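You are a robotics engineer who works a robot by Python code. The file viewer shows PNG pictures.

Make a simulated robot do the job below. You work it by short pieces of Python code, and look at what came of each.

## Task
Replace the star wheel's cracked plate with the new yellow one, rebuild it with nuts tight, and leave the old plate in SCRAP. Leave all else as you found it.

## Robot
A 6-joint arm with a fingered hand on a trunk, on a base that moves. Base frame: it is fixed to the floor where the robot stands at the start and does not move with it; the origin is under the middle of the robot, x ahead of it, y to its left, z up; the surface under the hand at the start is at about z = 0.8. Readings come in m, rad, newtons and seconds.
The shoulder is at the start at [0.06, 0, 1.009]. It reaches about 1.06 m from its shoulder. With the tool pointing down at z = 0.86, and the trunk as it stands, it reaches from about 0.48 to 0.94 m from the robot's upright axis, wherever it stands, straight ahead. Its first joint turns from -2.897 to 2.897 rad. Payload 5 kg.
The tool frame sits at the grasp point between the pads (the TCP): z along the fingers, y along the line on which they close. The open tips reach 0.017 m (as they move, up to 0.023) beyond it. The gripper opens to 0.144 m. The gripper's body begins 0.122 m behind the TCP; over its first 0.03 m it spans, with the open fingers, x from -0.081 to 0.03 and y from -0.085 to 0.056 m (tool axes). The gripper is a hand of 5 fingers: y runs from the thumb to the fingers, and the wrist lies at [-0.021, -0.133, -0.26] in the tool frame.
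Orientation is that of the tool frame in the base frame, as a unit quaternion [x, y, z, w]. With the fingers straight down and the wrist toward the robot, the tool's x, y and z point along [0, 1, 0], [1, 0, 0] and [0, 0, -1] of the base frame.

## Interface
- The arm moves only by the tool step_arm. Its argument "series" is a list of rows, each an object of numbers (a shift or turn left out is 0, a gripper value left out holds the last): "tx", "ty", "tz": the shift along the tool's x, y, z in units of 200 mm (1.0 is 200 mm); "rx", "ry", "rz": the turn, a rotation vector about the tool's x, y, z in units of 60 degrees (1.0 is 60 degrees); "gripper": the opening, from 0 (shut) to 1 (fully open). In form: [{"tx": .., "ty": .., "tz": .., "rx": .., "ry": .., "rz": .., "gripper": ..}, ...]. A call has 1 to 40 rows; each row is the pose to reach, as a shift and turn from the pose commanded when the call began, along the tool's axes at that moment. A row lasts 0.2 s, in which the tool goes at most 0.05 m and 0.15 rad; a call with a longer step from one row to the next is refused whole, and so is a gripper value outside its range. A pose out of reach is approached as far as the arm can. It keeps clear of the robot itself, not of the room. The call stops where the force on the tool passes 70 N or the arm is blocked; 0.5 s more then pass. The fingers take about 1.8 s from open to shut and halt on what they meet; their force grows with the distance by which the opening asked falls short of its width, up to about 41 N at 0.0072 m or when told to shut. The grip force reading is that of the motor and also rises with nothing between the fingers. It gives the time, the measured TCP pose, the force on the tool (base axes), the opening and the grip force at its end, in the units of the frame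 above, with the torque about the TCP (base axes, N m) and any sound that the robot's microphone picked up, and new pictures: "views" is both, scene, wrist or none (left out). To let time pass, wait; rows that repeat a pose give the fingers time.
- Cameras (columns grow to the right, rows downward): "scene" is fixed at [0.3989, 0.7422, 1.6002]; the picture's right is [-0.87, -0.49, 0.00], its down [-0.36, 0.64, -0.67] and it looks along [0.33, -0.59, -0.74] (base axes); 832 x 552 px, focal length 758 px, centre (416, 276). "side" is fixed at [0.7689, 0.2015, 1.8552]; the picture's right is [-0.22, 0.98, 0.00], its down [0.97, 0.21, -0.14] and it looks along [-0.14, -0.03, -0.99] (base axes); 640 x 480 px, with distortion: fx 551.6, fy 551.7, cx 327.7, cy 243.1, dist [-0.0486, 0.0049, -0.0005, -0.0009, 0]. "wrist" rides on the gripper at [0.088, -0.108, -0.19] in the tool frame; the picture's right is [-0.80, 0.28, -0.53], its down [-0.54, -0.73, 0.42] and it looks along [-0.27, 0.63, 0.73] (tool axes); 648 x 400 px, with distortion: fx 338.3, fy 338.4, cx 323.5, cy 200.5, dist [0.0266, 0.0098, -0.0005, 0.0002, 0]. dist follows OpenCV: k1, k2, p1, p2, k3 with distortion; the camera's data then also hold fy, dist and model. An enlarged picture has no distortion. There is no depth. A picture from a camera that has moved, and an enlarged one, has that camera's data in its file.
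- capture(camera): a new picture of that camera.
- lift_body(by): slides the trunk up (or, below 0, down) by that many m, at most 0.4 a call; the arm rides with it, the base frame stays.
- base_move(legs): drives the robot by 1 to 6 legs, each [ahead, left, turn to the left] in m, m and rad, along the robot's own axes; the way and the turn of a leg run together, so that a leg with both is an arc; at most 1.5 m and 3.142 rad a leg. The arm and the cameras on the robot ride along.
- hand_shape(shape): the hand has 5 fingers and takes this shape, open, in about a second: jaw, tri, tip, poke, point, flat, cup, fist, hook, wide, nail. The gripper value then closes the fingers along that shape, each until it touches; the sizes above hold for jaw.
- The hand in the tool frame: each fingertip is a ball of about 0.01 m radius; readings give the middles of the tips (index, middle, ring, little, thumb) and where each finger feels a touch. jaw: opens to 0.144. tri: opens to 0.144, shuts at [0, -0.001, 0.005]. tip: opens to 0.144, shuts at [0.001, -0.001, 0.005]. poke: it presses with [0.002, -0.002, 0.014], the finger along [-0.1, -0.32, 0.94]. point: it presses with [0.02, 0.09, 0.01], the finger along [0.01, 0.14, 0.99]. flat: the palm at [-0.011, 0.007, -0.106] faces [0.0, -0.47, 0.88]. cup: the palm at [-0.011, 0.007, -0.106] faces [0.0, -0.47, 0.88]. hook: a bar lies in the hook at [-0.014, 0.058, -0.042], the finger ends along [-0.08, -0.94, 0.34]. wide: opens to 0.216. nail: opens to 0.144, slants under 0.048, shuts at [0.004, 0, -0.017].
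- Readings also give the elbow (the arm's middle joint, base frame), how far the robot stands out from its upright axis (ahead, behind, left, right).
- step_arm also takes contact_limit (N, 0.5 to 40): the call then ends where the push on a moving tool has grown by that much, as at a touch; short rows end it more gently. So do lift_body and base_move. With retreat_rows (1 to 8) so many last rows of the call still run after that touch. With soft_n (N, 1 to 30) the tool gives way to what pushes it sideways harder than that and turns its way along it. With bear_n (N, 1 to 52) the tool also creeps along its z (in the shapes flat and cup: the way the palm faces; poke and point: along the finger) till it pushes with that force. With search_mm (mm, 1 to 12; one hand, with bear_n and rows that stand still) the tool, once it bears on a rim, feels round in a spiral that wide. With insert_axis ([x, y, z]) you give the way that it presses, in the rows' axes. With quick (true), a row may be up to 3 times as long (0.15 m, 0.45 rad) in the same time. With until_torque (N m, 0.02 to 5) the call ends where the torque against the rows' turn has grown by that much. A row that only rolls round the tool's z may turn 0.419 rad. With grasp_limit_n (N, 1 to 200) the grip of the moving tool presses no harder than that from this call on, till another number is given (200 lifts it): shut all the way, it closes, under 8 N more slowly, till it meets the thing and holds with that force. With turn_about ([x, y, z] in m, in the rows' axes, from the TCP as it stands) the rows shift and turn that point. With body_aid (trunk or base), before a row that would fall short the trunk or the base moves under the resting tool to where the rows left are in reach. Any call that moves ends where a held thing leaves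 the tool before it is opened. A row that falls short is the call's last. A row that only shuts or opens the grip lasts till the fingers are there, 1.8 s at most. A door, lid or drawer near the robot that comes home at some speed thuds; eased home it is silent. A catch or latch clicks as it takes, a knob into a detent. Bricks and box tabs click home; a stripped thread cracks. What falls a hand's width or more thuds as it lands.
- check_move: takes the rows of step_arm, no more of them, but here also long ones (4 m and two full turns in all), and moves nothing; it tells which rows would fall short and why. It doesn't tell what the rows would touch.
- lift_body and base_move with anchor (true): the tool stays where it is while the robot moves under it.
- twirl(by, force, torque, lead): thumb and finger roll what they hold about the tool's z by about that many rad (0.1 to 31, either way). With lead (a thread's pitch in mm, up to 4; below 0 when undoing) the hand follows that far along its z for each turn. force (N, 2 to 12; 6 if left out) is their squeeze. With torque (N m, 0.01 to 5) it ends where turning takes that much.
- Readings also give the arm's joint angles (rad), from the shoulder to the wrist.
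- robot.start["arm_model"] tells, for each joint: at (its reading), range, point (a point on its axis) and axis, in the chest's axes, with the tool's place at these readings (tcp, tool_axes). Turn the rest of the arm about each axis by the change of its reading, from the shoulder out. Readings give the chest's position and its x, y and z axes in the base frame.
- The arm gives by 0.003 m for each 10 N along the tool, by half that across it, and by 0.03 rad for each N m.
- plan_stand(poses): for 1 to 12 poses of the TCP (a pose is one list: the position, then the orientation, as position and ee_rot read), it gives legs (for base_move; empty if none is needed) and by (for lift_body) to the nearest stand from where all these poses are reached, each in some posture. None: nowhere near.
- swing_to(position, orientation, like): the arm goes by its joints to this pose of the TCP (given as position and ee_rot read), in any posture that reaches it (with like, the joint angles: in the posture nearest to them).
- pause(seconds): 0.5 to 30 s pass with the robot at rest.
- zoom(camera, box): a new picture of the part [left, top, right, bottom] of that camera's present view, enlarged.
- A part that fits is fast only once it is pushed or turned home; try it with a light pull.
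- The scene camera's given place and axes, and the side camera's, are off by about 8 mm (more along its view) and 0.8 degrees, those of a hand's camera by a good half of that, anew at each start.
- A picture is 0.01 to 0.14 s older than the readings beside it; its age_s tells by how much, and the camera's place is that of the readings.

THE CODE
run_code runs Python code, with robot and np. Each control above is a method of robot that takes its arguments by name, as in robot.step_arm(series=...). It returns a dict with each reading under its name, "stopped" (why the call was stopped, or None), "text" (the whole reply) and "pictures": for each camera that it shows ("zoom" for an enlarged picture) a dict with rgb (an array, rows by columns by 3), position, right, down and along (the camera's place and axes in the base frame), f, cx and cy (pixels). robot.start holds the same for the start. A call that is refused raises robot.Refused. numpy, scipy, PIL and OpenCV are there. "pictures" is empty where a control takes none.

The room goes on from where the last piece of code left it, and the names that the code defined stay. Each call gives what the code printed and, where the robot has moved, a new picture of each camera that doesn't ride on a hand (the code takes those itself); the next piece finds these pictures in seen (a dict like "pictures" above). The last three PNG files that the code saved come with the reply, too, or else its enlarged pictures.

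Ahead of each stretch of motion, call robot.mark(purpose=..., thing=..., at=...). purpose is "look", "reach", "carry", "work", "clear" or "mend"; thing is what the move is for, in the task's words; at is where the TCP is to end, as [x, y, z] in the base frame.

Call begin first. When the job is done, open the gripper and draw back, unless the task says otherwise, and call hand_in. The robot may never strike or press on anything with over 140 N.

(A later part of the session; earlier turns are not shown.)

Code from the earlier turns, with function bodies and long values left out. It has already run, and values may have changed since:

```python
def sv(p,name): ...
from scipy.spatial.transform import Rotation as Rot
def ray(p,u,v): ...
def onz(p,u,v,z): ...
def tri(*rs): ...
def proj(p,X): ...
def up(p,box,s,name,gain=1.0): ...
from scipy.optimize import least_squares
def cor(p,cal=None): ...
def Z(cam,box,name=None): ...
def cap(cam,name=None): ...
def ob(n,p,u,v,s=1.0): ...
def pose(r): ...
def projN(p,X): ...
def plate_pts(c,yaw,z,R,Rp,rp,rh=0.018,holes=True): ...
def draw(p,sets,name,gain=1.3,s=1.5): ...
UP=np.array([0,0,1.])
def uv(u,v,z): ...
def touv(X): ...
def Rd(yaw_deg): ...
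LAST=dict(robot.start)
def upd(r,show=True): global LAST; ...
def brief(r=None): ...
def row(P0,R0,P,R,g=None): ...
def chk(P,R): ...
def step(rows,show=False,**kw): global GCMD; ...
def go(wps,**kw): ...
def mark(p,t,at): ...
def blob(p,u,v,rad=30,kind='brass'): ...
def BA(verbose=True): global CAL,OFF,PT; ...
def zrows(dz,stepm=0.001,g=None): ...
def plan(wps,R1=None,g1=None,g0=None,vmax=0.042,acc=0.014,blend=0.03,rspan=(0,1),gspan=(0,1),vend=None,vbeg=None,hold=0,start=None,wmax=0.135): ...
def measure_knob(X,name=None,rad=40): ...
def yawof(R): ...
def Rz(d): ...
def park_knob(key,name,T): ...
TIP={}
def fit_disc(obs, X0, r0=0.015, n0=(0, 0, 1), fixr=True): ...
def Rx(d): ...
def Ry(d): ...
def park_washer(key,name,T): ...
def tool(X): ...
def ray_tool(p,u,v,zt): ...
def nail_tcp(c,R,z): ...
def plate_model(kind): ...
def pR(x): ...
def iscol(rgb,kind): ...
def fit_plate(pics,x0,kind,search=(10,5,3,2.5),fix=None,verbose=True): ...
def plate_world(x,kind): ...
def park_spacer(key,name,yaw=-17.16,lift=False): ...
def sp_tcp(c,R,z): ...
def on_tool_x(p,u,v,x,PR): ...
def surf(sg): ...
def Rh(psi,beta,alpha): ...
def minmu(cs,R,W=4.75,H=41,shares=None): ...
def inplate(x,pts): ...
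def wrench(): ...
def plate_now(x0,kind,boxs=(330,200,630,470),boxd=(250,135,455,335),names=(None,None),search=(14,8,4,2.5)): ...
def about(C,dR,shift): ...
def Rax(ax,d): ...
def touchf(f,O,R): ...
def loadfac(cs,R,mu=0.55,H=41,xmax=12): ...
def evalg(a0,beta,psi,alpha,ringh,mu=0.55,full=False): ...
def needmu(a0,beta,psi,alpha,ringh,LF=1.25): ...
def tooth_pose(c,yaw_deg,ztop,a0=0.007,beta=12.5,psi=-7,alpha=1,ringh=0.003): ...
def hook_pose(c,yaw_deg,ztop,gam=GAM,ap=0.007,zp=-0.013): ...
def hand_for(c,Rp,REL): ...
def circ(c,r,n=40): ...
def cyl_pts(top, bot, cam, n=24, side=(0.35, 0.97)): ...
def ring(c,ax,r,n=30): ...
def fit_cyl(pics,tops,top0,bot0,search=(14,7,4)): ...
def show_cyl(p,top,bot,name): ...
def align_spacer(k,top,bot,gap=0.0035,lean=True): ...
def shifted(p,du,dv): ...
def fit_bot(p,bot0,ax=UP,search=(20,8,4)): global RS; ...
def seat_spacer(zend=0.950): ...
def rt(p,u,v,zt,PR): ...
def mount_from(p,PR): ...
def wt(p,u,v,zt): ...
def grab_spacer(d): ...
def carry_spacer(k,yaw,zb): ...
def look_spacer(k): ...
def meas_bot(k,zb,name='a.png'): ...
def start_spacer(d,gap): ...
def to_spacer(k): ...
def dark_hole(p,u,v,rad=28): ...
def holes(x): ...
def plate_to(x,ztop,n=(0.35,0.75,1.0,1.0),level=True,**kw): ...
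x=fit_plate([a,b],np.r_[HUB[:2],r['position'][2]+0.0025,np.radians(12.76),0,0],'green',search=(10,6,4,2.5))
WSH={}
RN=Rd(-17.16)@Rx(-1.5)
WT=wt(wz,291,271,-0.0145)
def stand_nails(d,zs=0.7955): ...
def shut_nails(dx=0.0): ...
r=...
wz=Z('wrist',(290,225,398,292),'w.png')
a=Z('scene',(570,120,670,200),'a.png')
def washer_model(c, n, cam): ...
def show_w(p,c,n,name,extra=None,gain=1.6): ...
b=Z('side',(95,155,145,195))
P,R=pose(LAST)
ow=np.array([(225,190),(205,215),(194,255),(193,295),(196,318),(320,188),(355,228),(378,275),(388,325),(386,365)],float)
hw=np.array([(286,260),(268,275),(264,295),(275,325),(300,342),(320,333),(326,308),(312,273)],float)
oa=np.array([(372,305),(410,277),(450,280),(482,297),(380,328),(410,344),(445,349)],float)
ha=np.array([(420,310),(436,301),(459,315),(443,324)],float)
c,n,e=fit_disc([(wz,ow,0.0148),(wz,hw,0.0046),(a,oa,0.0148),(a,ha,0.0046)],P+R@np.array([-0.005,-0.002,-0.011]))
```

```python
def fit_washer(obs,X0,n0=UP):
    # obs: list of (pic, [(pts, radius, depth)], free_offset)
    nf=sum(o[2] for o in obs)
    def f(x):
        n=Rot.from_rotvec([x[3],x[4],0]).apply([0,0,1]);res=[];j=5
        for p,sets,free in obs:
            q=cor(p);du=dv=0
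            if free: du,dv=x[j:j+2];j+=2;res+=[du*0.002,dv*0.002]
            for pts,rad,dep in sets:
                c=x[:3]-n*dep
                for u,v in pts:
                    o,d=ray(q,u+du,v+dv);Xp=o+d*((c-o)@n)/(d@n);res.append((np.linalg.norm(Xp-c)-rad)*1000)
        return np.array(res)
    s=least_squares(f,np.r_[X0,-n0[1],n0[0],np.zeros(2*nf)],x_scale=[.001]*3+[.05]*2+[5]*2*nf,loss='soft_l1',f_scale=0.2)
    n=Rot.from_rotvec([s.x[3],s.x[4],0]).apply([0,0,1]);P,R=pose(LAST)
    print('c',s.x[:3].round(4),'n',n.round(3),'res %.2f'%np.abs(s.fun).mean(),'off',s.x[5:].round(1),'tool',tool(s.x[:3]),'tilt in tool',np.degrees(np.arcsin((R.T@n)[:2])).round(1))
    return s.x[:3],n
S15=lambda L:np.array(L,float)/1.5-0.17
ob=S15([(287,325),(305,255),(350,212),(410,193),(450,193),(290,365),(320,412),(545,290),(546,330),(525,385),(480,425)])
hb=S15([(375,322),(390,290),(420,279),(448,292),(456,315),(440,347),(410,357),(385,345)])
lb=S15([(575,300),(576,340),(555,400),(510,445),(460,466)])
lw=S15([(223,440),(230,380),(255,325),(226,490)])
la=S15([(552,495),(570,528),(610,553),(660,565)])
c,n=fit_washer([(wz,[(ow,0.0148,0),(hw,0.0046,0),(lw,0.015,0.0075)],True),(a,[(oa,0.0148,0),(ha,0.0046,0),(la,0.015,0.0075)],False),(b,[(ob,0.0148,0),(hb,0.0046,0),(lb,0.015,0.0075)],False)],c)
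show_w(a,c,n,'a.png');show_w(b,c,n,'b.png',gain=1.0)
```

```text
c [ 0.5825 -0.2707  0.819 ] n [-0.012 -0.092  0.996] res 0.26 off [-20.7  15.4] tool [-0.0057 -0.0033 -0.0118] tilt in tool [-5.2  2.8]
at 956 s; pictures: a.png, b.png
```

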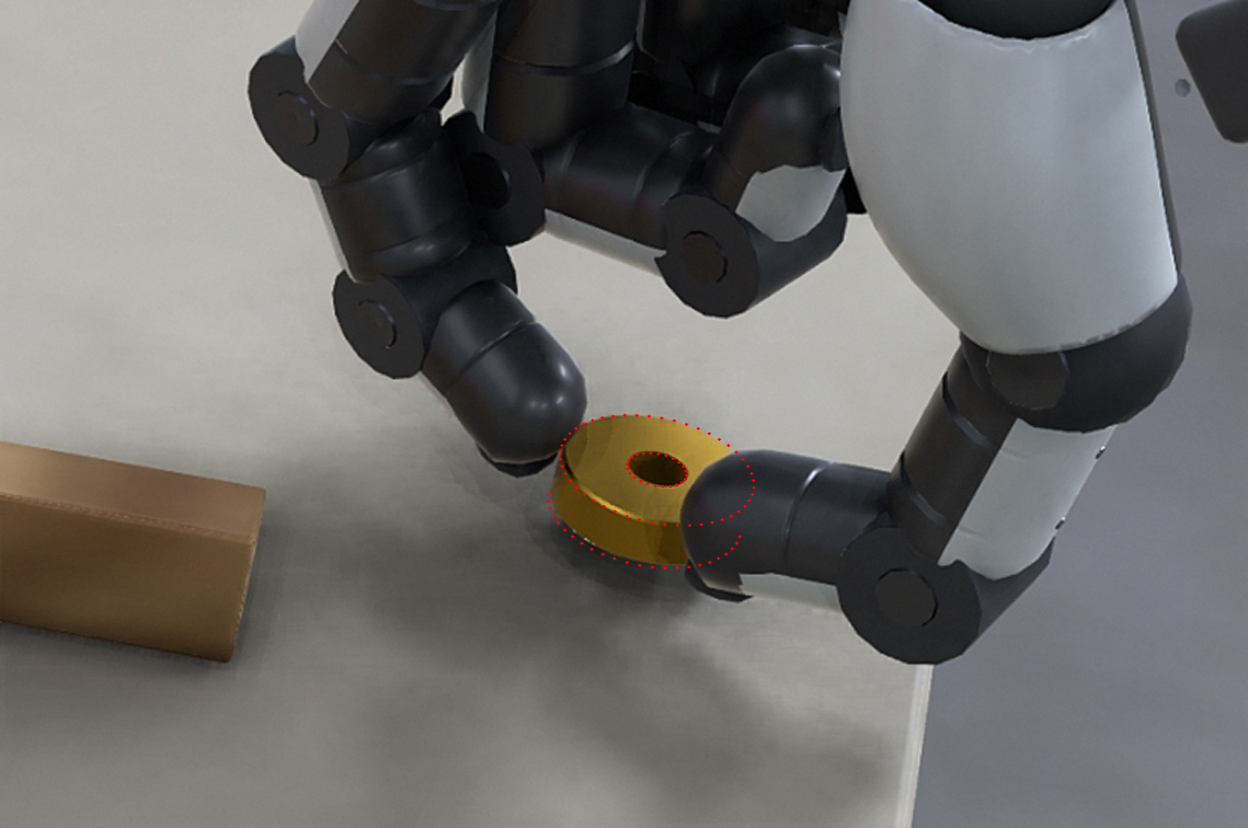

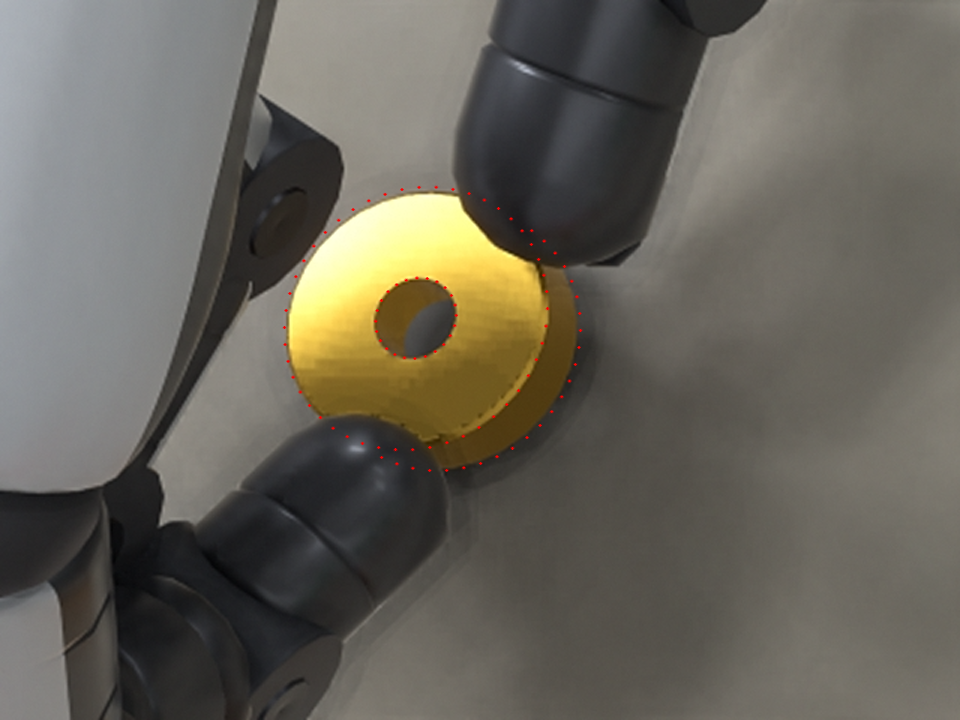

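```python
def level_R(nt,yaw):
    R0=Rd(yaw);v=R0@nt;wv=np.cross(v,UP);s=np.linalg.norm(wv)
    return Rot.from_rotvec(wv/s*np.arcsin(s)).as_matrix()@R0
def carry_washer(k,yaw,ct,nt):
    P,R=pose(LAST);R1=level_R(nt,yaw);T=TIP[k]+UP*0.016-R1@ct;v0=touv(P)[1]
    mark('carry','washer',np.r_[T[:2],0.967])
    u1=touv(T)
    mid=uv((0.515+u1[0])/2-0.03,max(v0+0.05,-0.21),1.02)
    return go([np.r_[P[:2],0.92],mid,np.r_[T[:2],1.018],T],R1=R1,vmax=0.042,acc=0.011,blend=[0.06,0.08,0.022],rspan=(0.15,0.8),vbeg=(0.008,0.008),vend=(0.012,0.006),hold=1)
CT,NT=tool(c),R.T@n
r=carry_washer('C',-6,CT,NT);print(r['fingertips'][0],r['fingertips'][4],r.get('touch'))
def look_washer(k):
    P,R=pose(LAST);c=P+R@CT;n=R@NT
    s=proj(cor(cap('scene')),c-UP*0.008);a=Z('scene',(s[0]-36,s[1]-24,s[0]+36,s[1]+24))
    s=proj(cor(cap('side')),c);b=Z('side',(s[0]-24,s[1]-18,s[0]+24,s[1]+18))
    w=Z('wrist',(270,235,378,302))
    st=circ(TIP[k],0.003,24)
    show_w(a,c,n,'a.png',st);show_w(b,c,n,'b.png',st,1.0);show_w(w,c,n,'w.png',st)
    return a,b,w
a,b,w=look_washer('C')
```

```text
t 961.3 P [0.6738 0.2211 0.989 ] yaw -6.1 zax [ 0.033 -0.094 -0.995] F [0.3, 0.2, -0.9] T [0.01, 0.03, 0.01] op 0.0186 gf 4.6 stop None
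[0.0041, 0.0194, -0.0146] [0.0033, -0.0234, -0.0171] [[0.0, 0.0128, -0.0077], None, None, None, [-0.0028, -0.0153, -0.0068]]
at 961 s; pictures: scene, side, a.png, b.png, w.png
```

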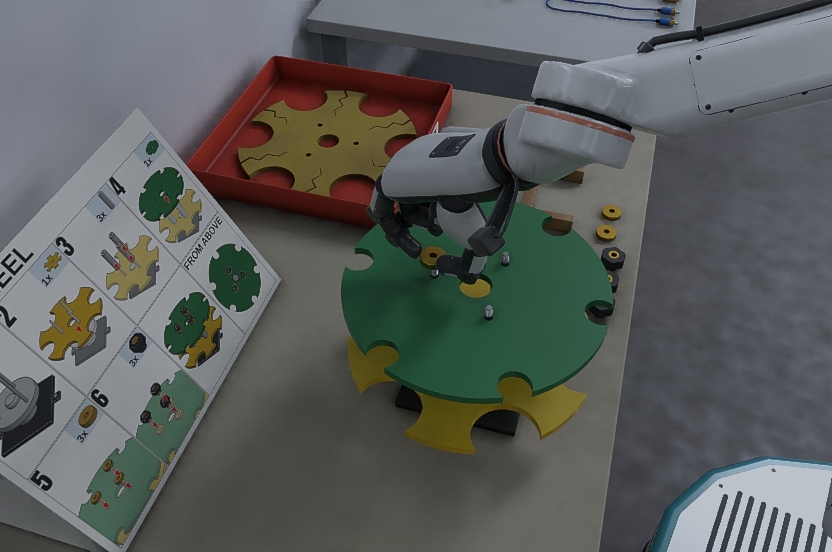

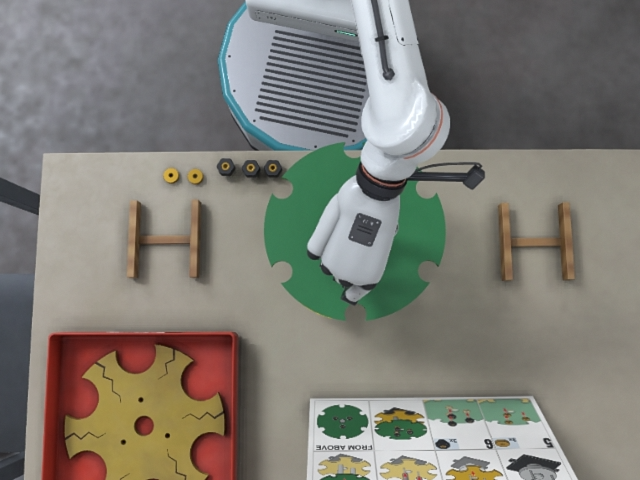

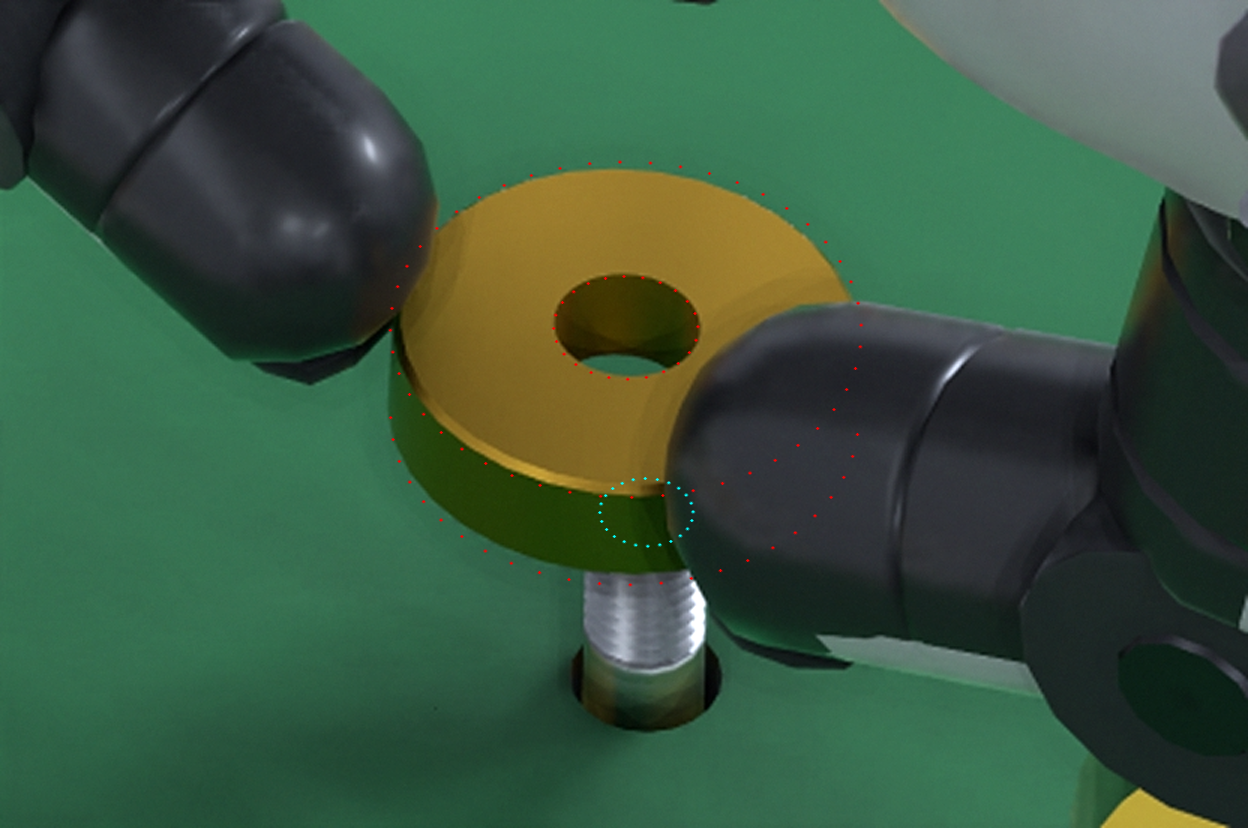

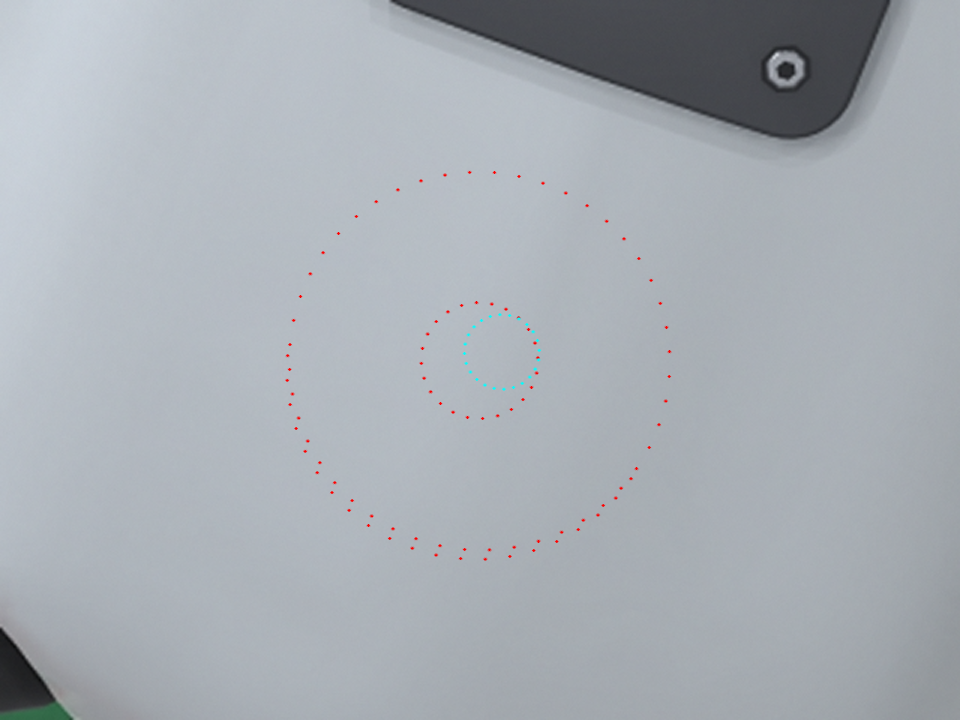

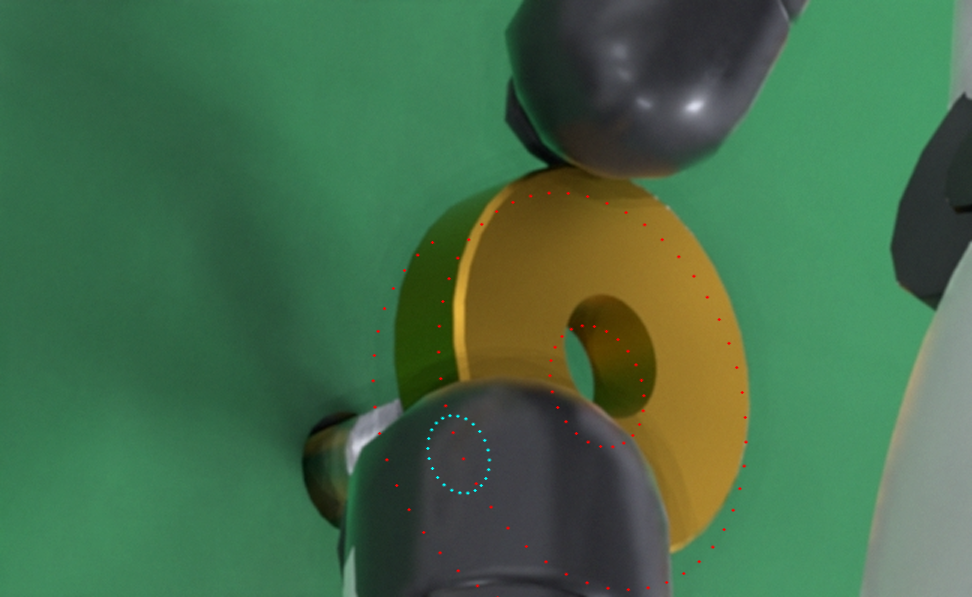

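```python
P,R=pose(LAST);c=P+R@CT;print('by hand',((c-TIP['C'])*1000).round(1))
ca=onz(cor(a),*S15((627.5,325)),c[2]);print('scene at that z',((ca-TIP['C'])*1000).round(1))
ph=onz(cor(a),*S15((647,678)),0.9718);print('plate hole',((ph-TIP['C'])*1000).round(1))
draw(w,[circ(ph,0.005,30),circ(np.r_[TIP['C'][:2],0.9755],0.004,30)],'w.png',1.8)
w4=cap('wrist');draw(w4,[plate_world(x,'green')],'w4.png',1.3,2)
xw=fit_plate([w4],x,'green',search=(6,4,2.5),fix=(2,3,4,5));print('wrist offset',((xw-x)[:3]*1000).round(1))
def wshift(w,X,dX):
    u0=proj(cor(w),X);u1=proj(cor(w),X+dX);return u1-u0
s=wshift(w,ph,(xw-x)[:3]);print(s)
X,e=tri(ray(cor(a),*S15((627.5,325))),ray(cor(w),*(S15((611,356))-s)));print('tri',((X-TIP['C'])*1000).round(1),np.round(e,4))
```

```text
by hand [ 2.8 -1.9 13.9]
scene at that z [ 2.7 -2.1 13.9]
plate hole [ -0.4   0.1 -15.4]
plate [0.6223 0.2091 0.972 ] yaw 12.40 tilt x,y 0.20 0.24 n [115] med mm 0.33
wrist offset [2.3 1.1 0. ]
[ -3.46214731 -21.32807914]
tri [ 4.1 -4.6 11.8] [0.0006 0.0006]
at 961 s; pictures: w.png, w4.png
```

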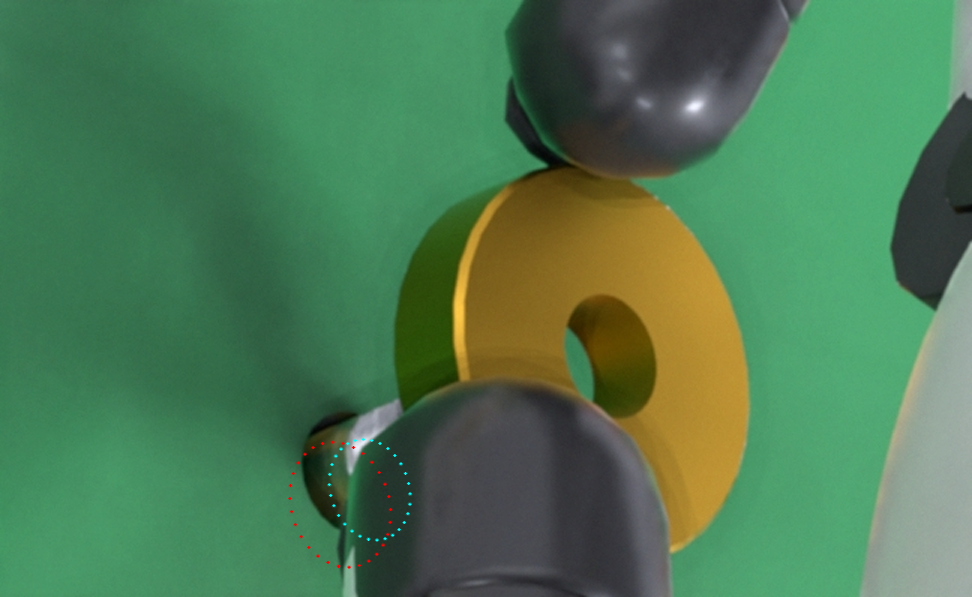

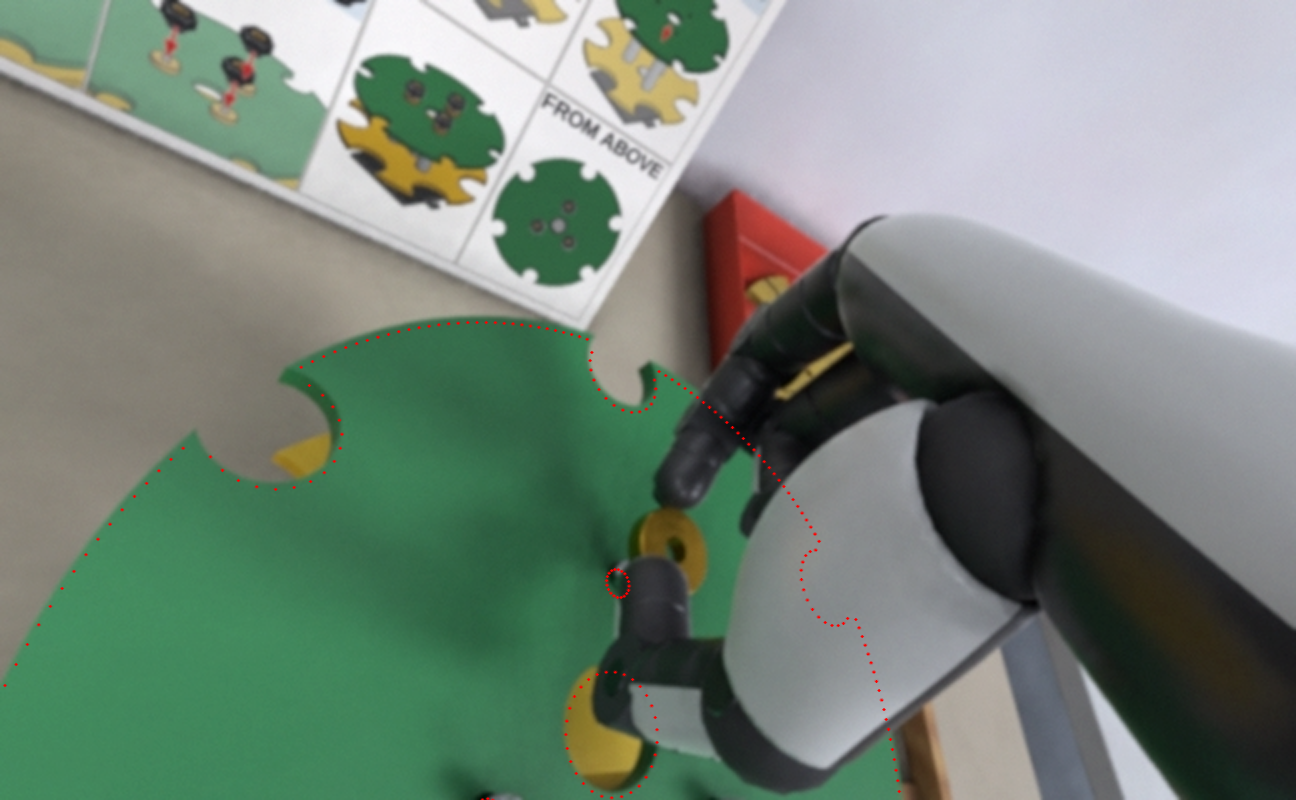

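```python
def wmove(d,n=3,**kw):
    P,R=pose(LAST);d=np.array(d,float)
    fs=np.linspace(0,1,n+1)[1:]
    return step([row(P,R,P+d*np.array([min(1,f*1.5),min(1,f*1.5),f]),R) for f in fs]+[row(P,R,P+d,R)],**kw)
mark('carry','washer',np.r_[P[:2]+[-0.0028,0.002],0.967])
r=wmove([-0.0028,0.002,-0.004])
a,b,w=look_washer('C')
def w_off(k,a,h=None):
    P,R=pose(LAST);c=P+R@CT
    if h is None: h=dark_hole(a,*proj(cor(a),c),rad=75)
    ca=onz(cor(a),*h,c[2]);print('by hand',((c-TIP[k])*1000).round(1),'scene',((ca-TIP[k])*1000).round(1),'h',np.round(np.array(h)*1.5))
    return ca-TIP[k]
d=w_off('C',a)
```

```text
t 962.2 P [0.6711 0.2257 0.9861] yaw -6.1 zax [ 0.033 -0.094 -0.995] F [0.7, 0.3, -1.1] T [0.01, 0.02, 0.06] op 0.0186 gf 4.7 stop None
by hand [ 0.1  2.7 11. ] scene [ 0.1  0.6 11. ] h [641. 305.]
at 962 s; pictures: scene, side, a.png, b.png, w.png
```

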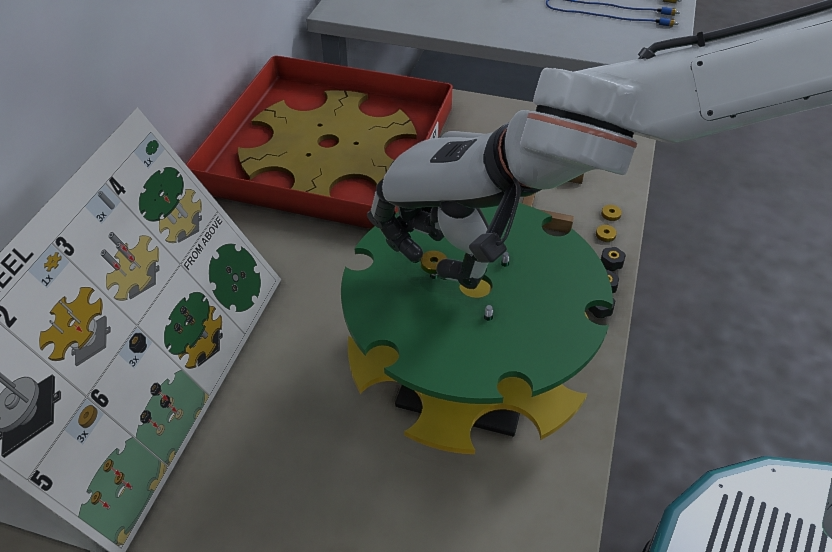

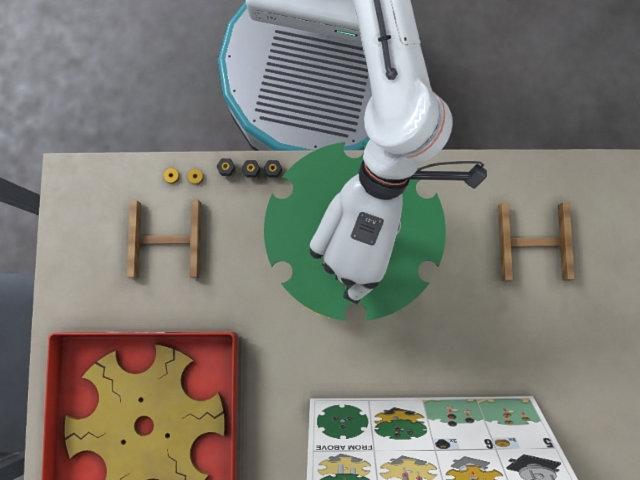

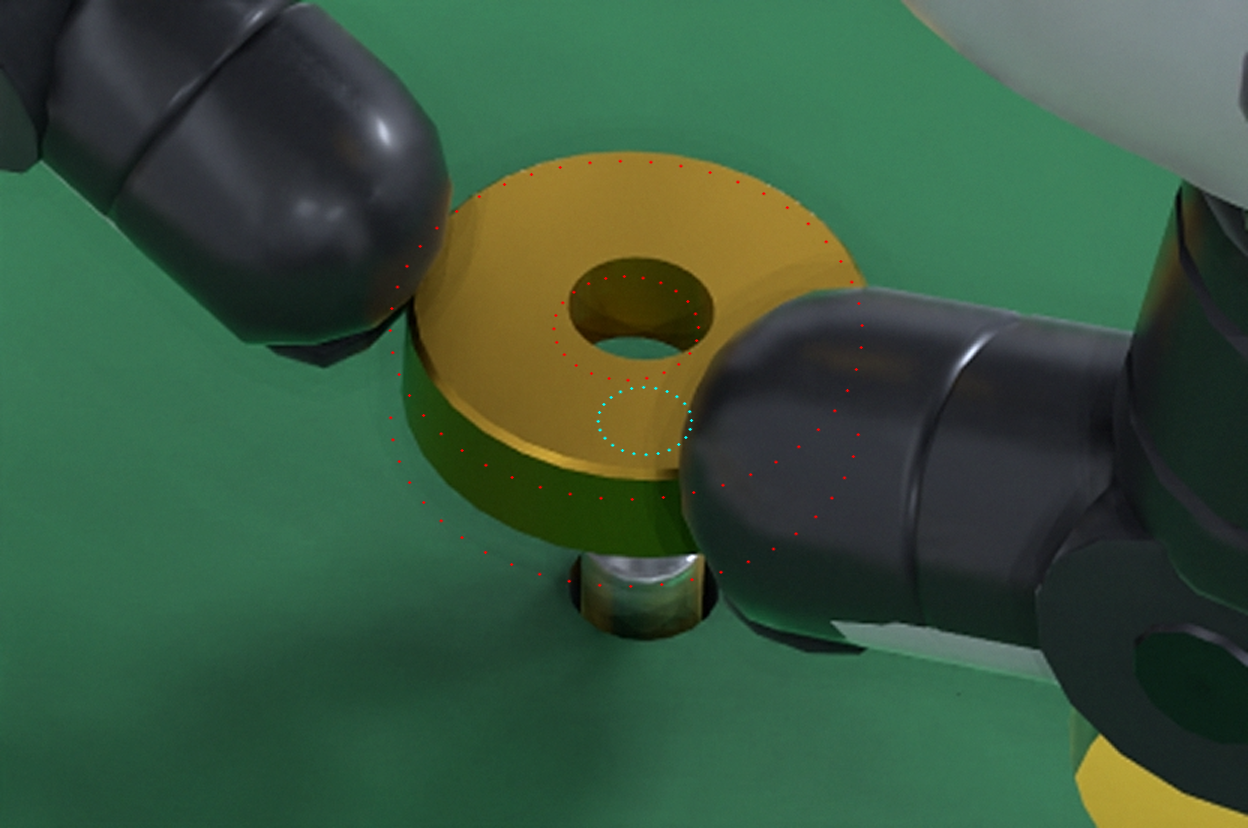

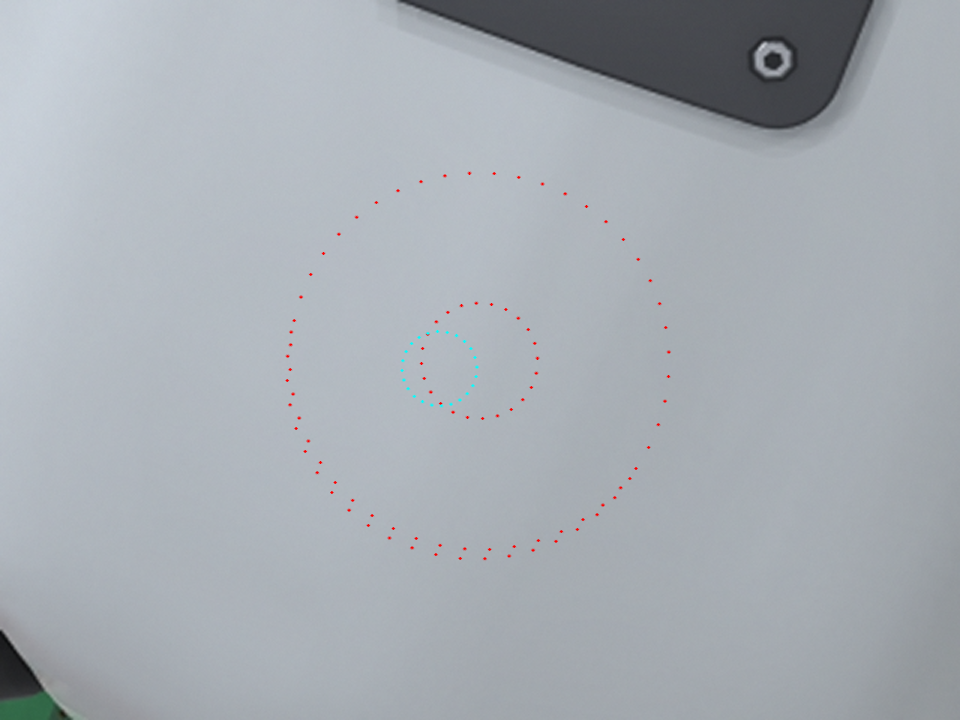

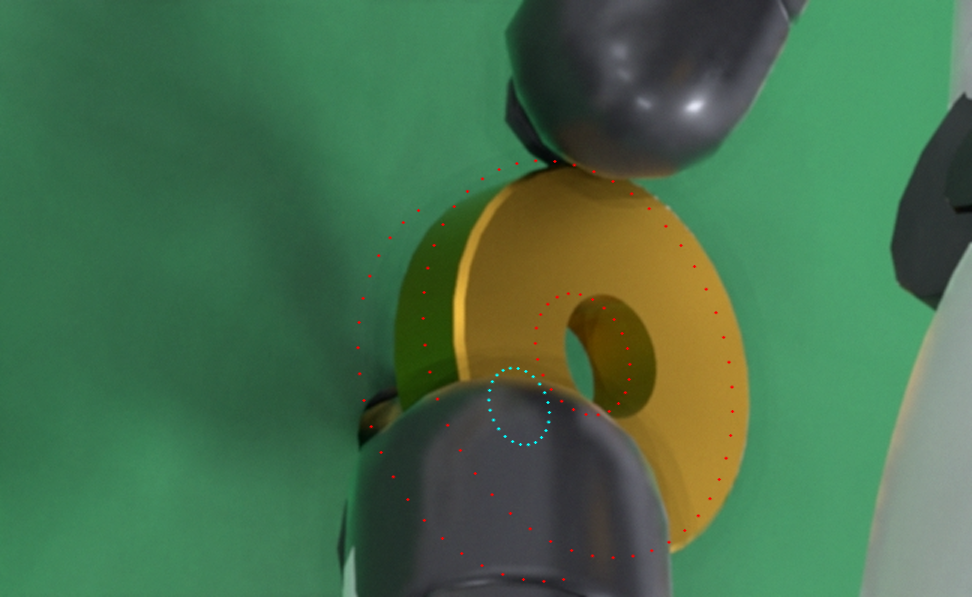

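```python
def wdown(d,H,lim=2.0):
    P,R=pose(LAST);d=np.array([d[0],d[1],0.0])
    mark('carry','washer',P+d-UP*H)
    zs=list(np.arange(0.001,H,0.0015))+[H]
    r=step([row(P,R,P+d-UP*z,R) for z in zs],contact_limit=lim);print(r['fingertips'][0],r['fingertips'][4],r.get('touch'));return r
r=wdown((-0.0003,-0.0001),0.018)
a,b,w=look_washer('C');d=w_off('C',a)
```

```text
t 965.2 P [0.6691 0.2257 0.9692] yaw -6.1 zax [ 0.033 -0.094 -0.995] F [1.0, 0.0, 0.8] T [-0.04, 0.04, 0.0] op 0.0186 gf 4.8 stop None
[0.0041, 0.0194, -0.0146] [0.0033, -0.0234, -0.0171] [[-0.0007, 0.0139, -0.0064], None, None, None, [-0.0023, -0.0153, -0.0069]]
by hand [-1.9  2.7 -5.9] scene [ 0.4  2.8 -5.9] h [593. 316.]
at 965 s; pictures: scene, side, a.png, b.png, w.png
```

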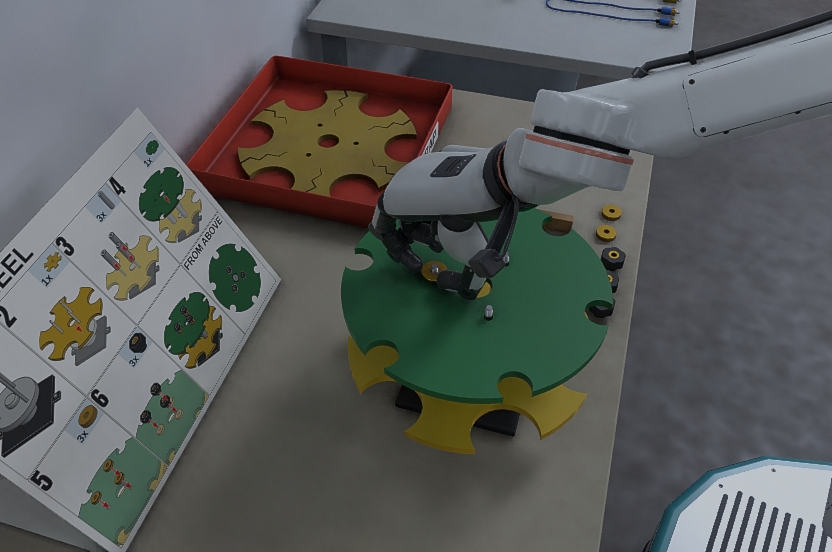

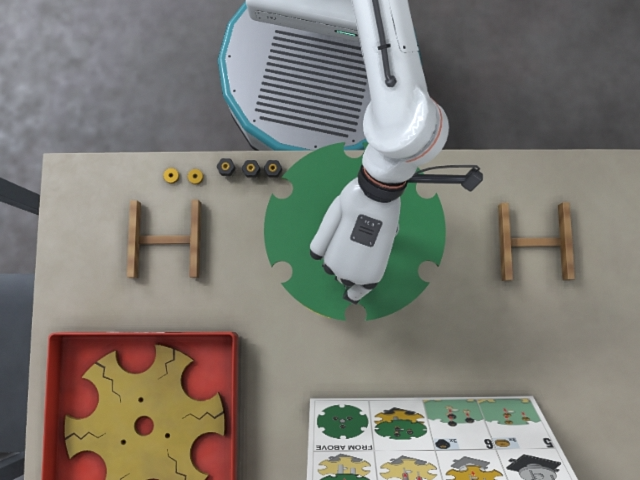

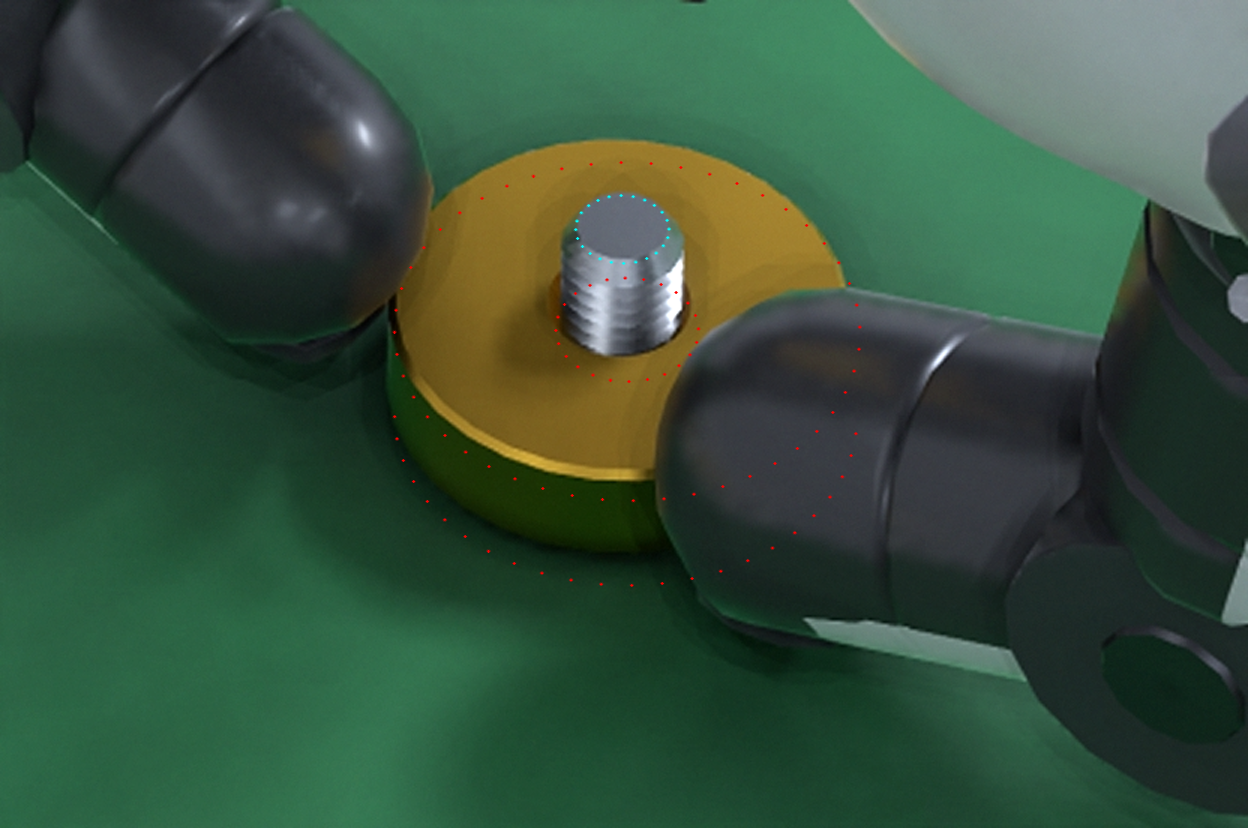

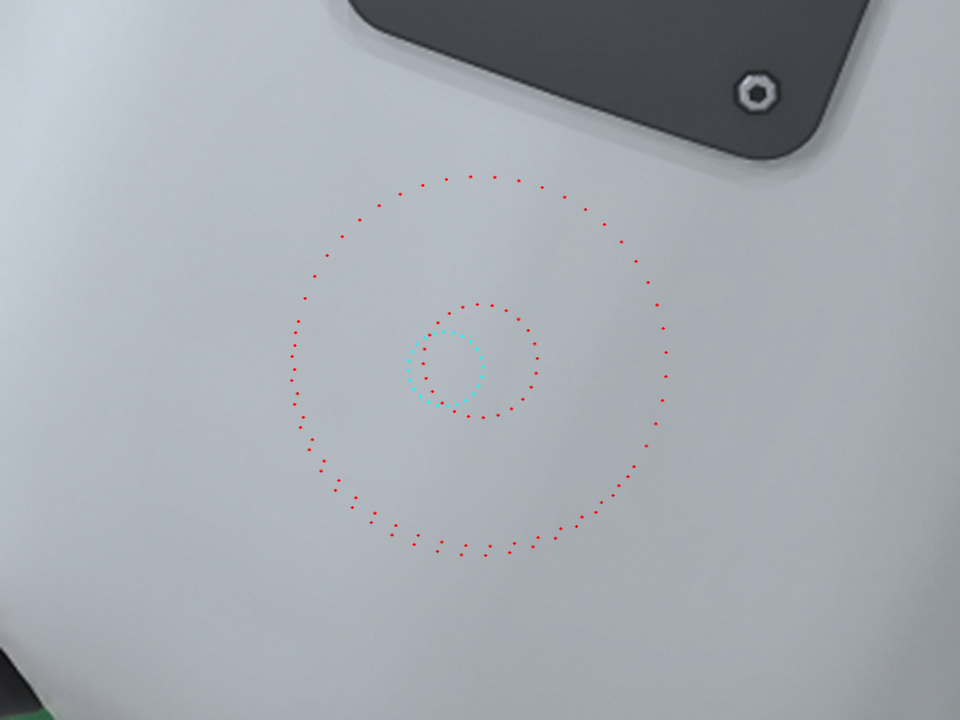

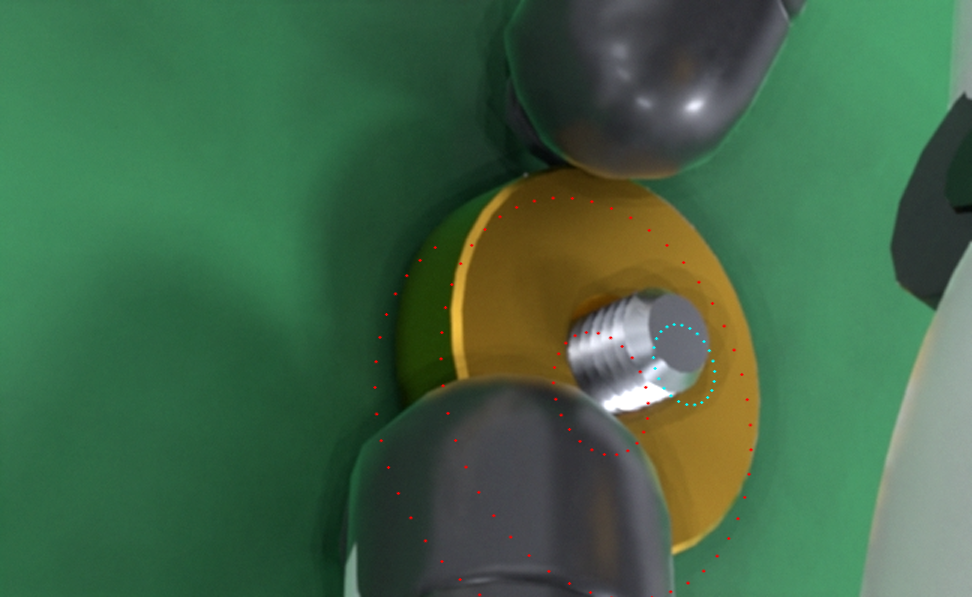

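```python
def to_washer(k):
    P,R=pose(LAST)
    mark('clear','washer',np.r_[P[:2],1.01])
    step([{'gripper':0.042/0.144}],grasp_limit_n=15)
    P,R=pose(LAST)
    T=nail_tcp(WSH[k]+np.array([0.0012,-0.0008,0]),RN,0.7945)
    mark('reach','washer',T)
    u0,u1=touv(P),touv(T)
    r=go([np.r_[P[:2],1.02],uv((u0[0]+u1[0])/2-0.03,max(u1[1]+0.04,-0.22),1.01),np.r_[T[:2],0.90],np.r_[T[:2],0.822]],R1=RN,vmax=0.045,blend=[0.022,0.07,0.05],rspan=(0.15,0.75),vbeg=(0.012,0.01),vend=(0.02,0.01),hold=1)
    return r
r=to_washer('B')
w=Z('wrist',(250,220,400,320),'w.png');a=Z('scene',(410,235,530,335),'a.png')
```

```text
t 966.9 P [0.6705 0.2246 0.9662] yaw -6.1 zax [ 0.033 -0.094 -0.995] F [-0.2, 0.4, 0.1] T [-0.02, -0.01, 0.01] op 0.0411 gf 0.0 stop None
t 971.6 P [ 0.5674 -0.1651  0.824 ] yaw -17.2 zax [ 0.024 -0.009 -1.   ] F [-0.3, 0.1, -0.8] T [0.01, 0.01, -0.02] op 0.0411 gf 0.1 stop None
at 972 s; pictures: scene, side, w.png, a.png
```

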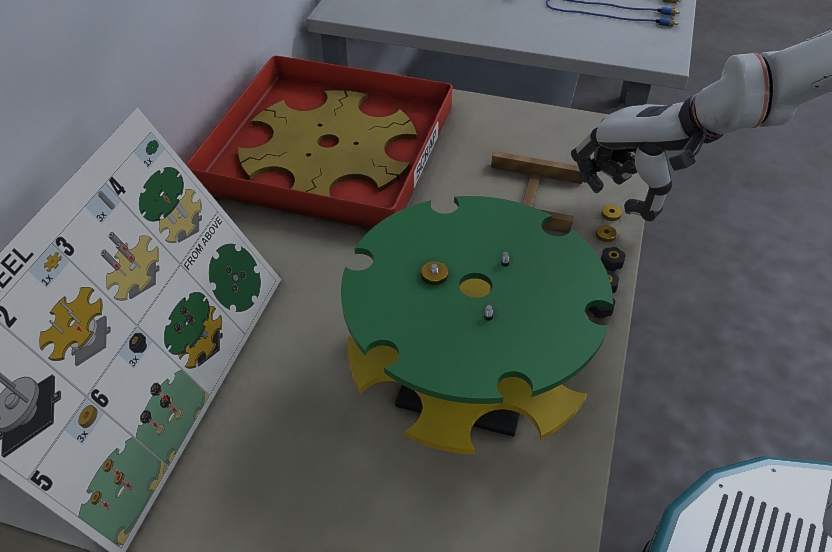

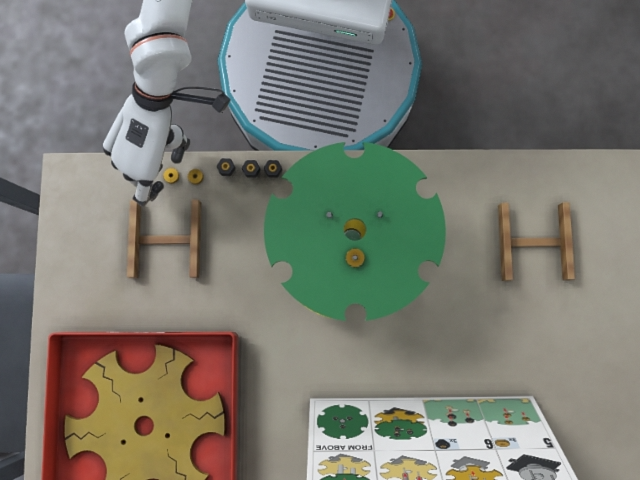

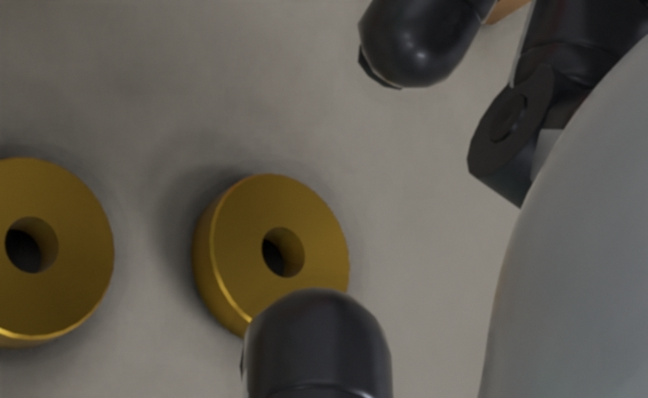

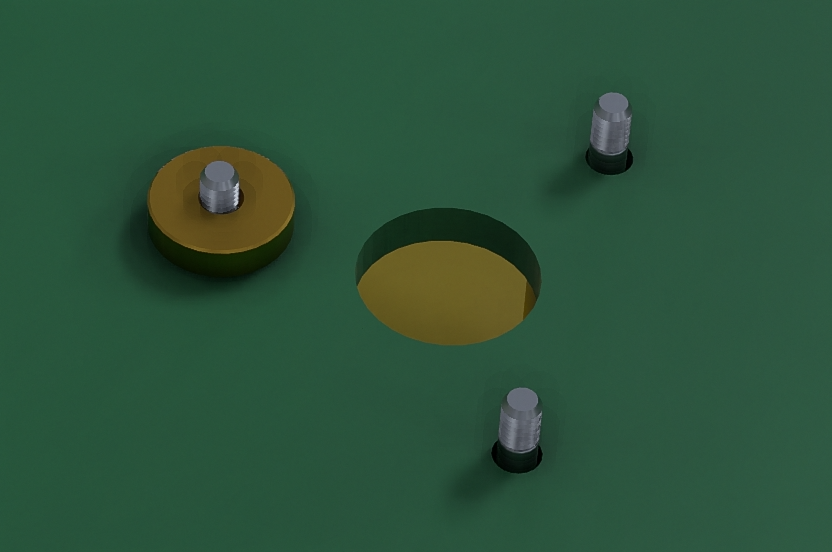

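```python
def w_shift(w,h):
    P,R=pose(LAST);now=wt(w,*h,P[2]-0.8098);fin=now-R.T@np.array([0,0,-(P[2]-0.7955)]);s=fin-WT
    print('now',now,'shift',s.round(4));return s
s=w_shift(w,(283.5,252))
r,wz=stand_nails((s[0]+0.0002,s[1]),zs=0.7945)
```

```text
now [-0.0021 -0.0018  0.0142] shift [ 0.0005 -0.0011  0.0002]
t 973.3 P [ 0.5672 -0.1644  0.7964] yaw -17.4 zax [ 0.015 -0.011 -1.   ] F [1.3, 0.7, 0.6] T [0.05, 0.02, -0.01] op 0.0411 gf 0.0 stop None
t 974.7 P [ 0.5673 -0.1657  0.7942] yaw -17.2 zax [ 0.011 -0.012 -1.   ] F [0.1, -0.2, 2.6] T [-0.06, -0.08, 0.01] op 0.0415 gf 0.0 stop None
[287.51951068 278.52637555] [-0.0026 -0.0011 -0.0145] [0.0018, 0.0307, -0.0165] [0.0021, -0.0335, -0.0185] [[0.0065, 0.0259, -0.0047], None, None, None, None]
at 975 s; pictures: scene, side, w.png
```

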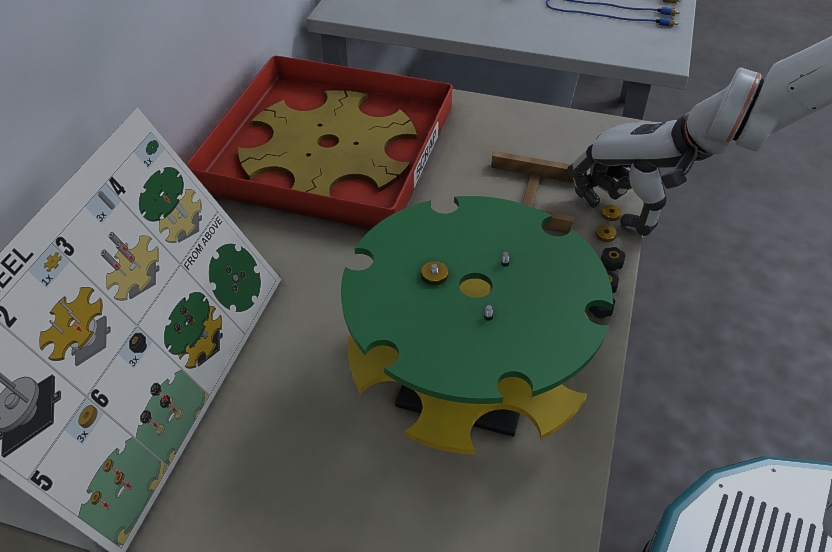

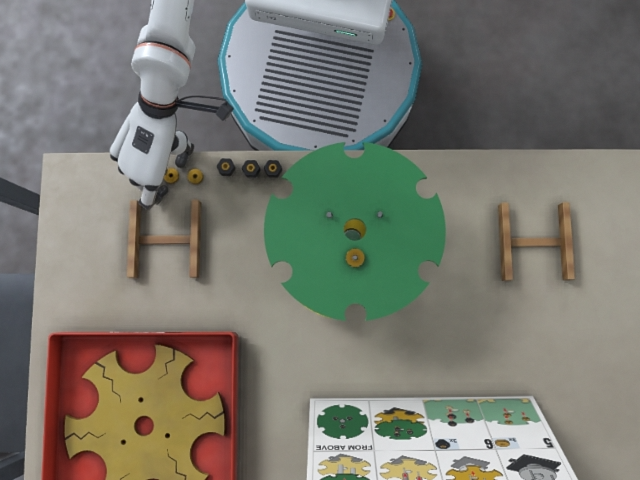

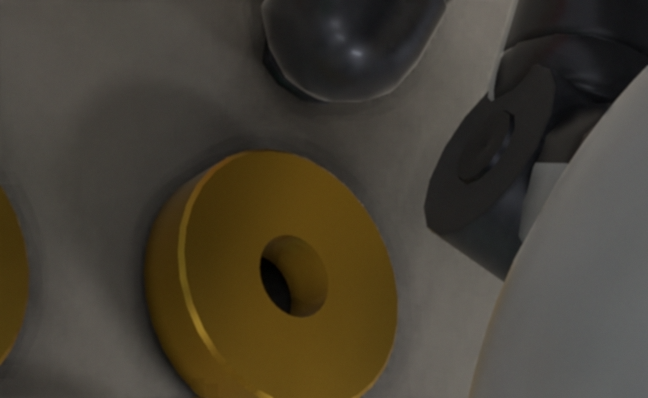

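```python
mark('reach','washer',pose(LAST)[0])
r=shut_nails(0.0)
if r['grip_force']>2.5 and r['opening']>0.015:
    P,R=pose(LAST);mark('carry','washer',P+UP*0.014)
    r=step(zrows(0.014,0.007));print(r['fingertips'][0],r['fingertips'][4],r.get('touch'))
a,b,w=look_washer('B')
```

```text
t 977.7 P [ 0.567  -0.1656  0.7938] yaw -17.2 zax [ 0.011 -0.012 -1.   ] F [-0.2, 0.2, 2.9] T [0.05, -0.03, 0.02] op 0.0226 gf 5.0 stop None
[0.0041, 0.0206, -0.0165] [0.0028, -0.0248, -0.0181] [[0.0009, 0.0124, -0.0068], None, None, None, [-0.0021, -0.0166, -0.0082]]
t 978.7 P [ 0.5673 -0.1654  0.8065] yaw -17.2 zax [ 0.017 -0.01  -1.   ] F [0.5, -0.8, -1.3] T [-0.01, 0.09, 0.0] op 0.0226 gf 2.9 stop None
[0.0041, 0.0206, -0.0165] [0.0028, -0.0248, -0.0181] [[-0.0015, 0.0125, -0.0095], None, None, None, [-0.0021, -0.0155, -0.0099]]
at 979 s; pictures: scene, side, a.png, b.png, w.png
```

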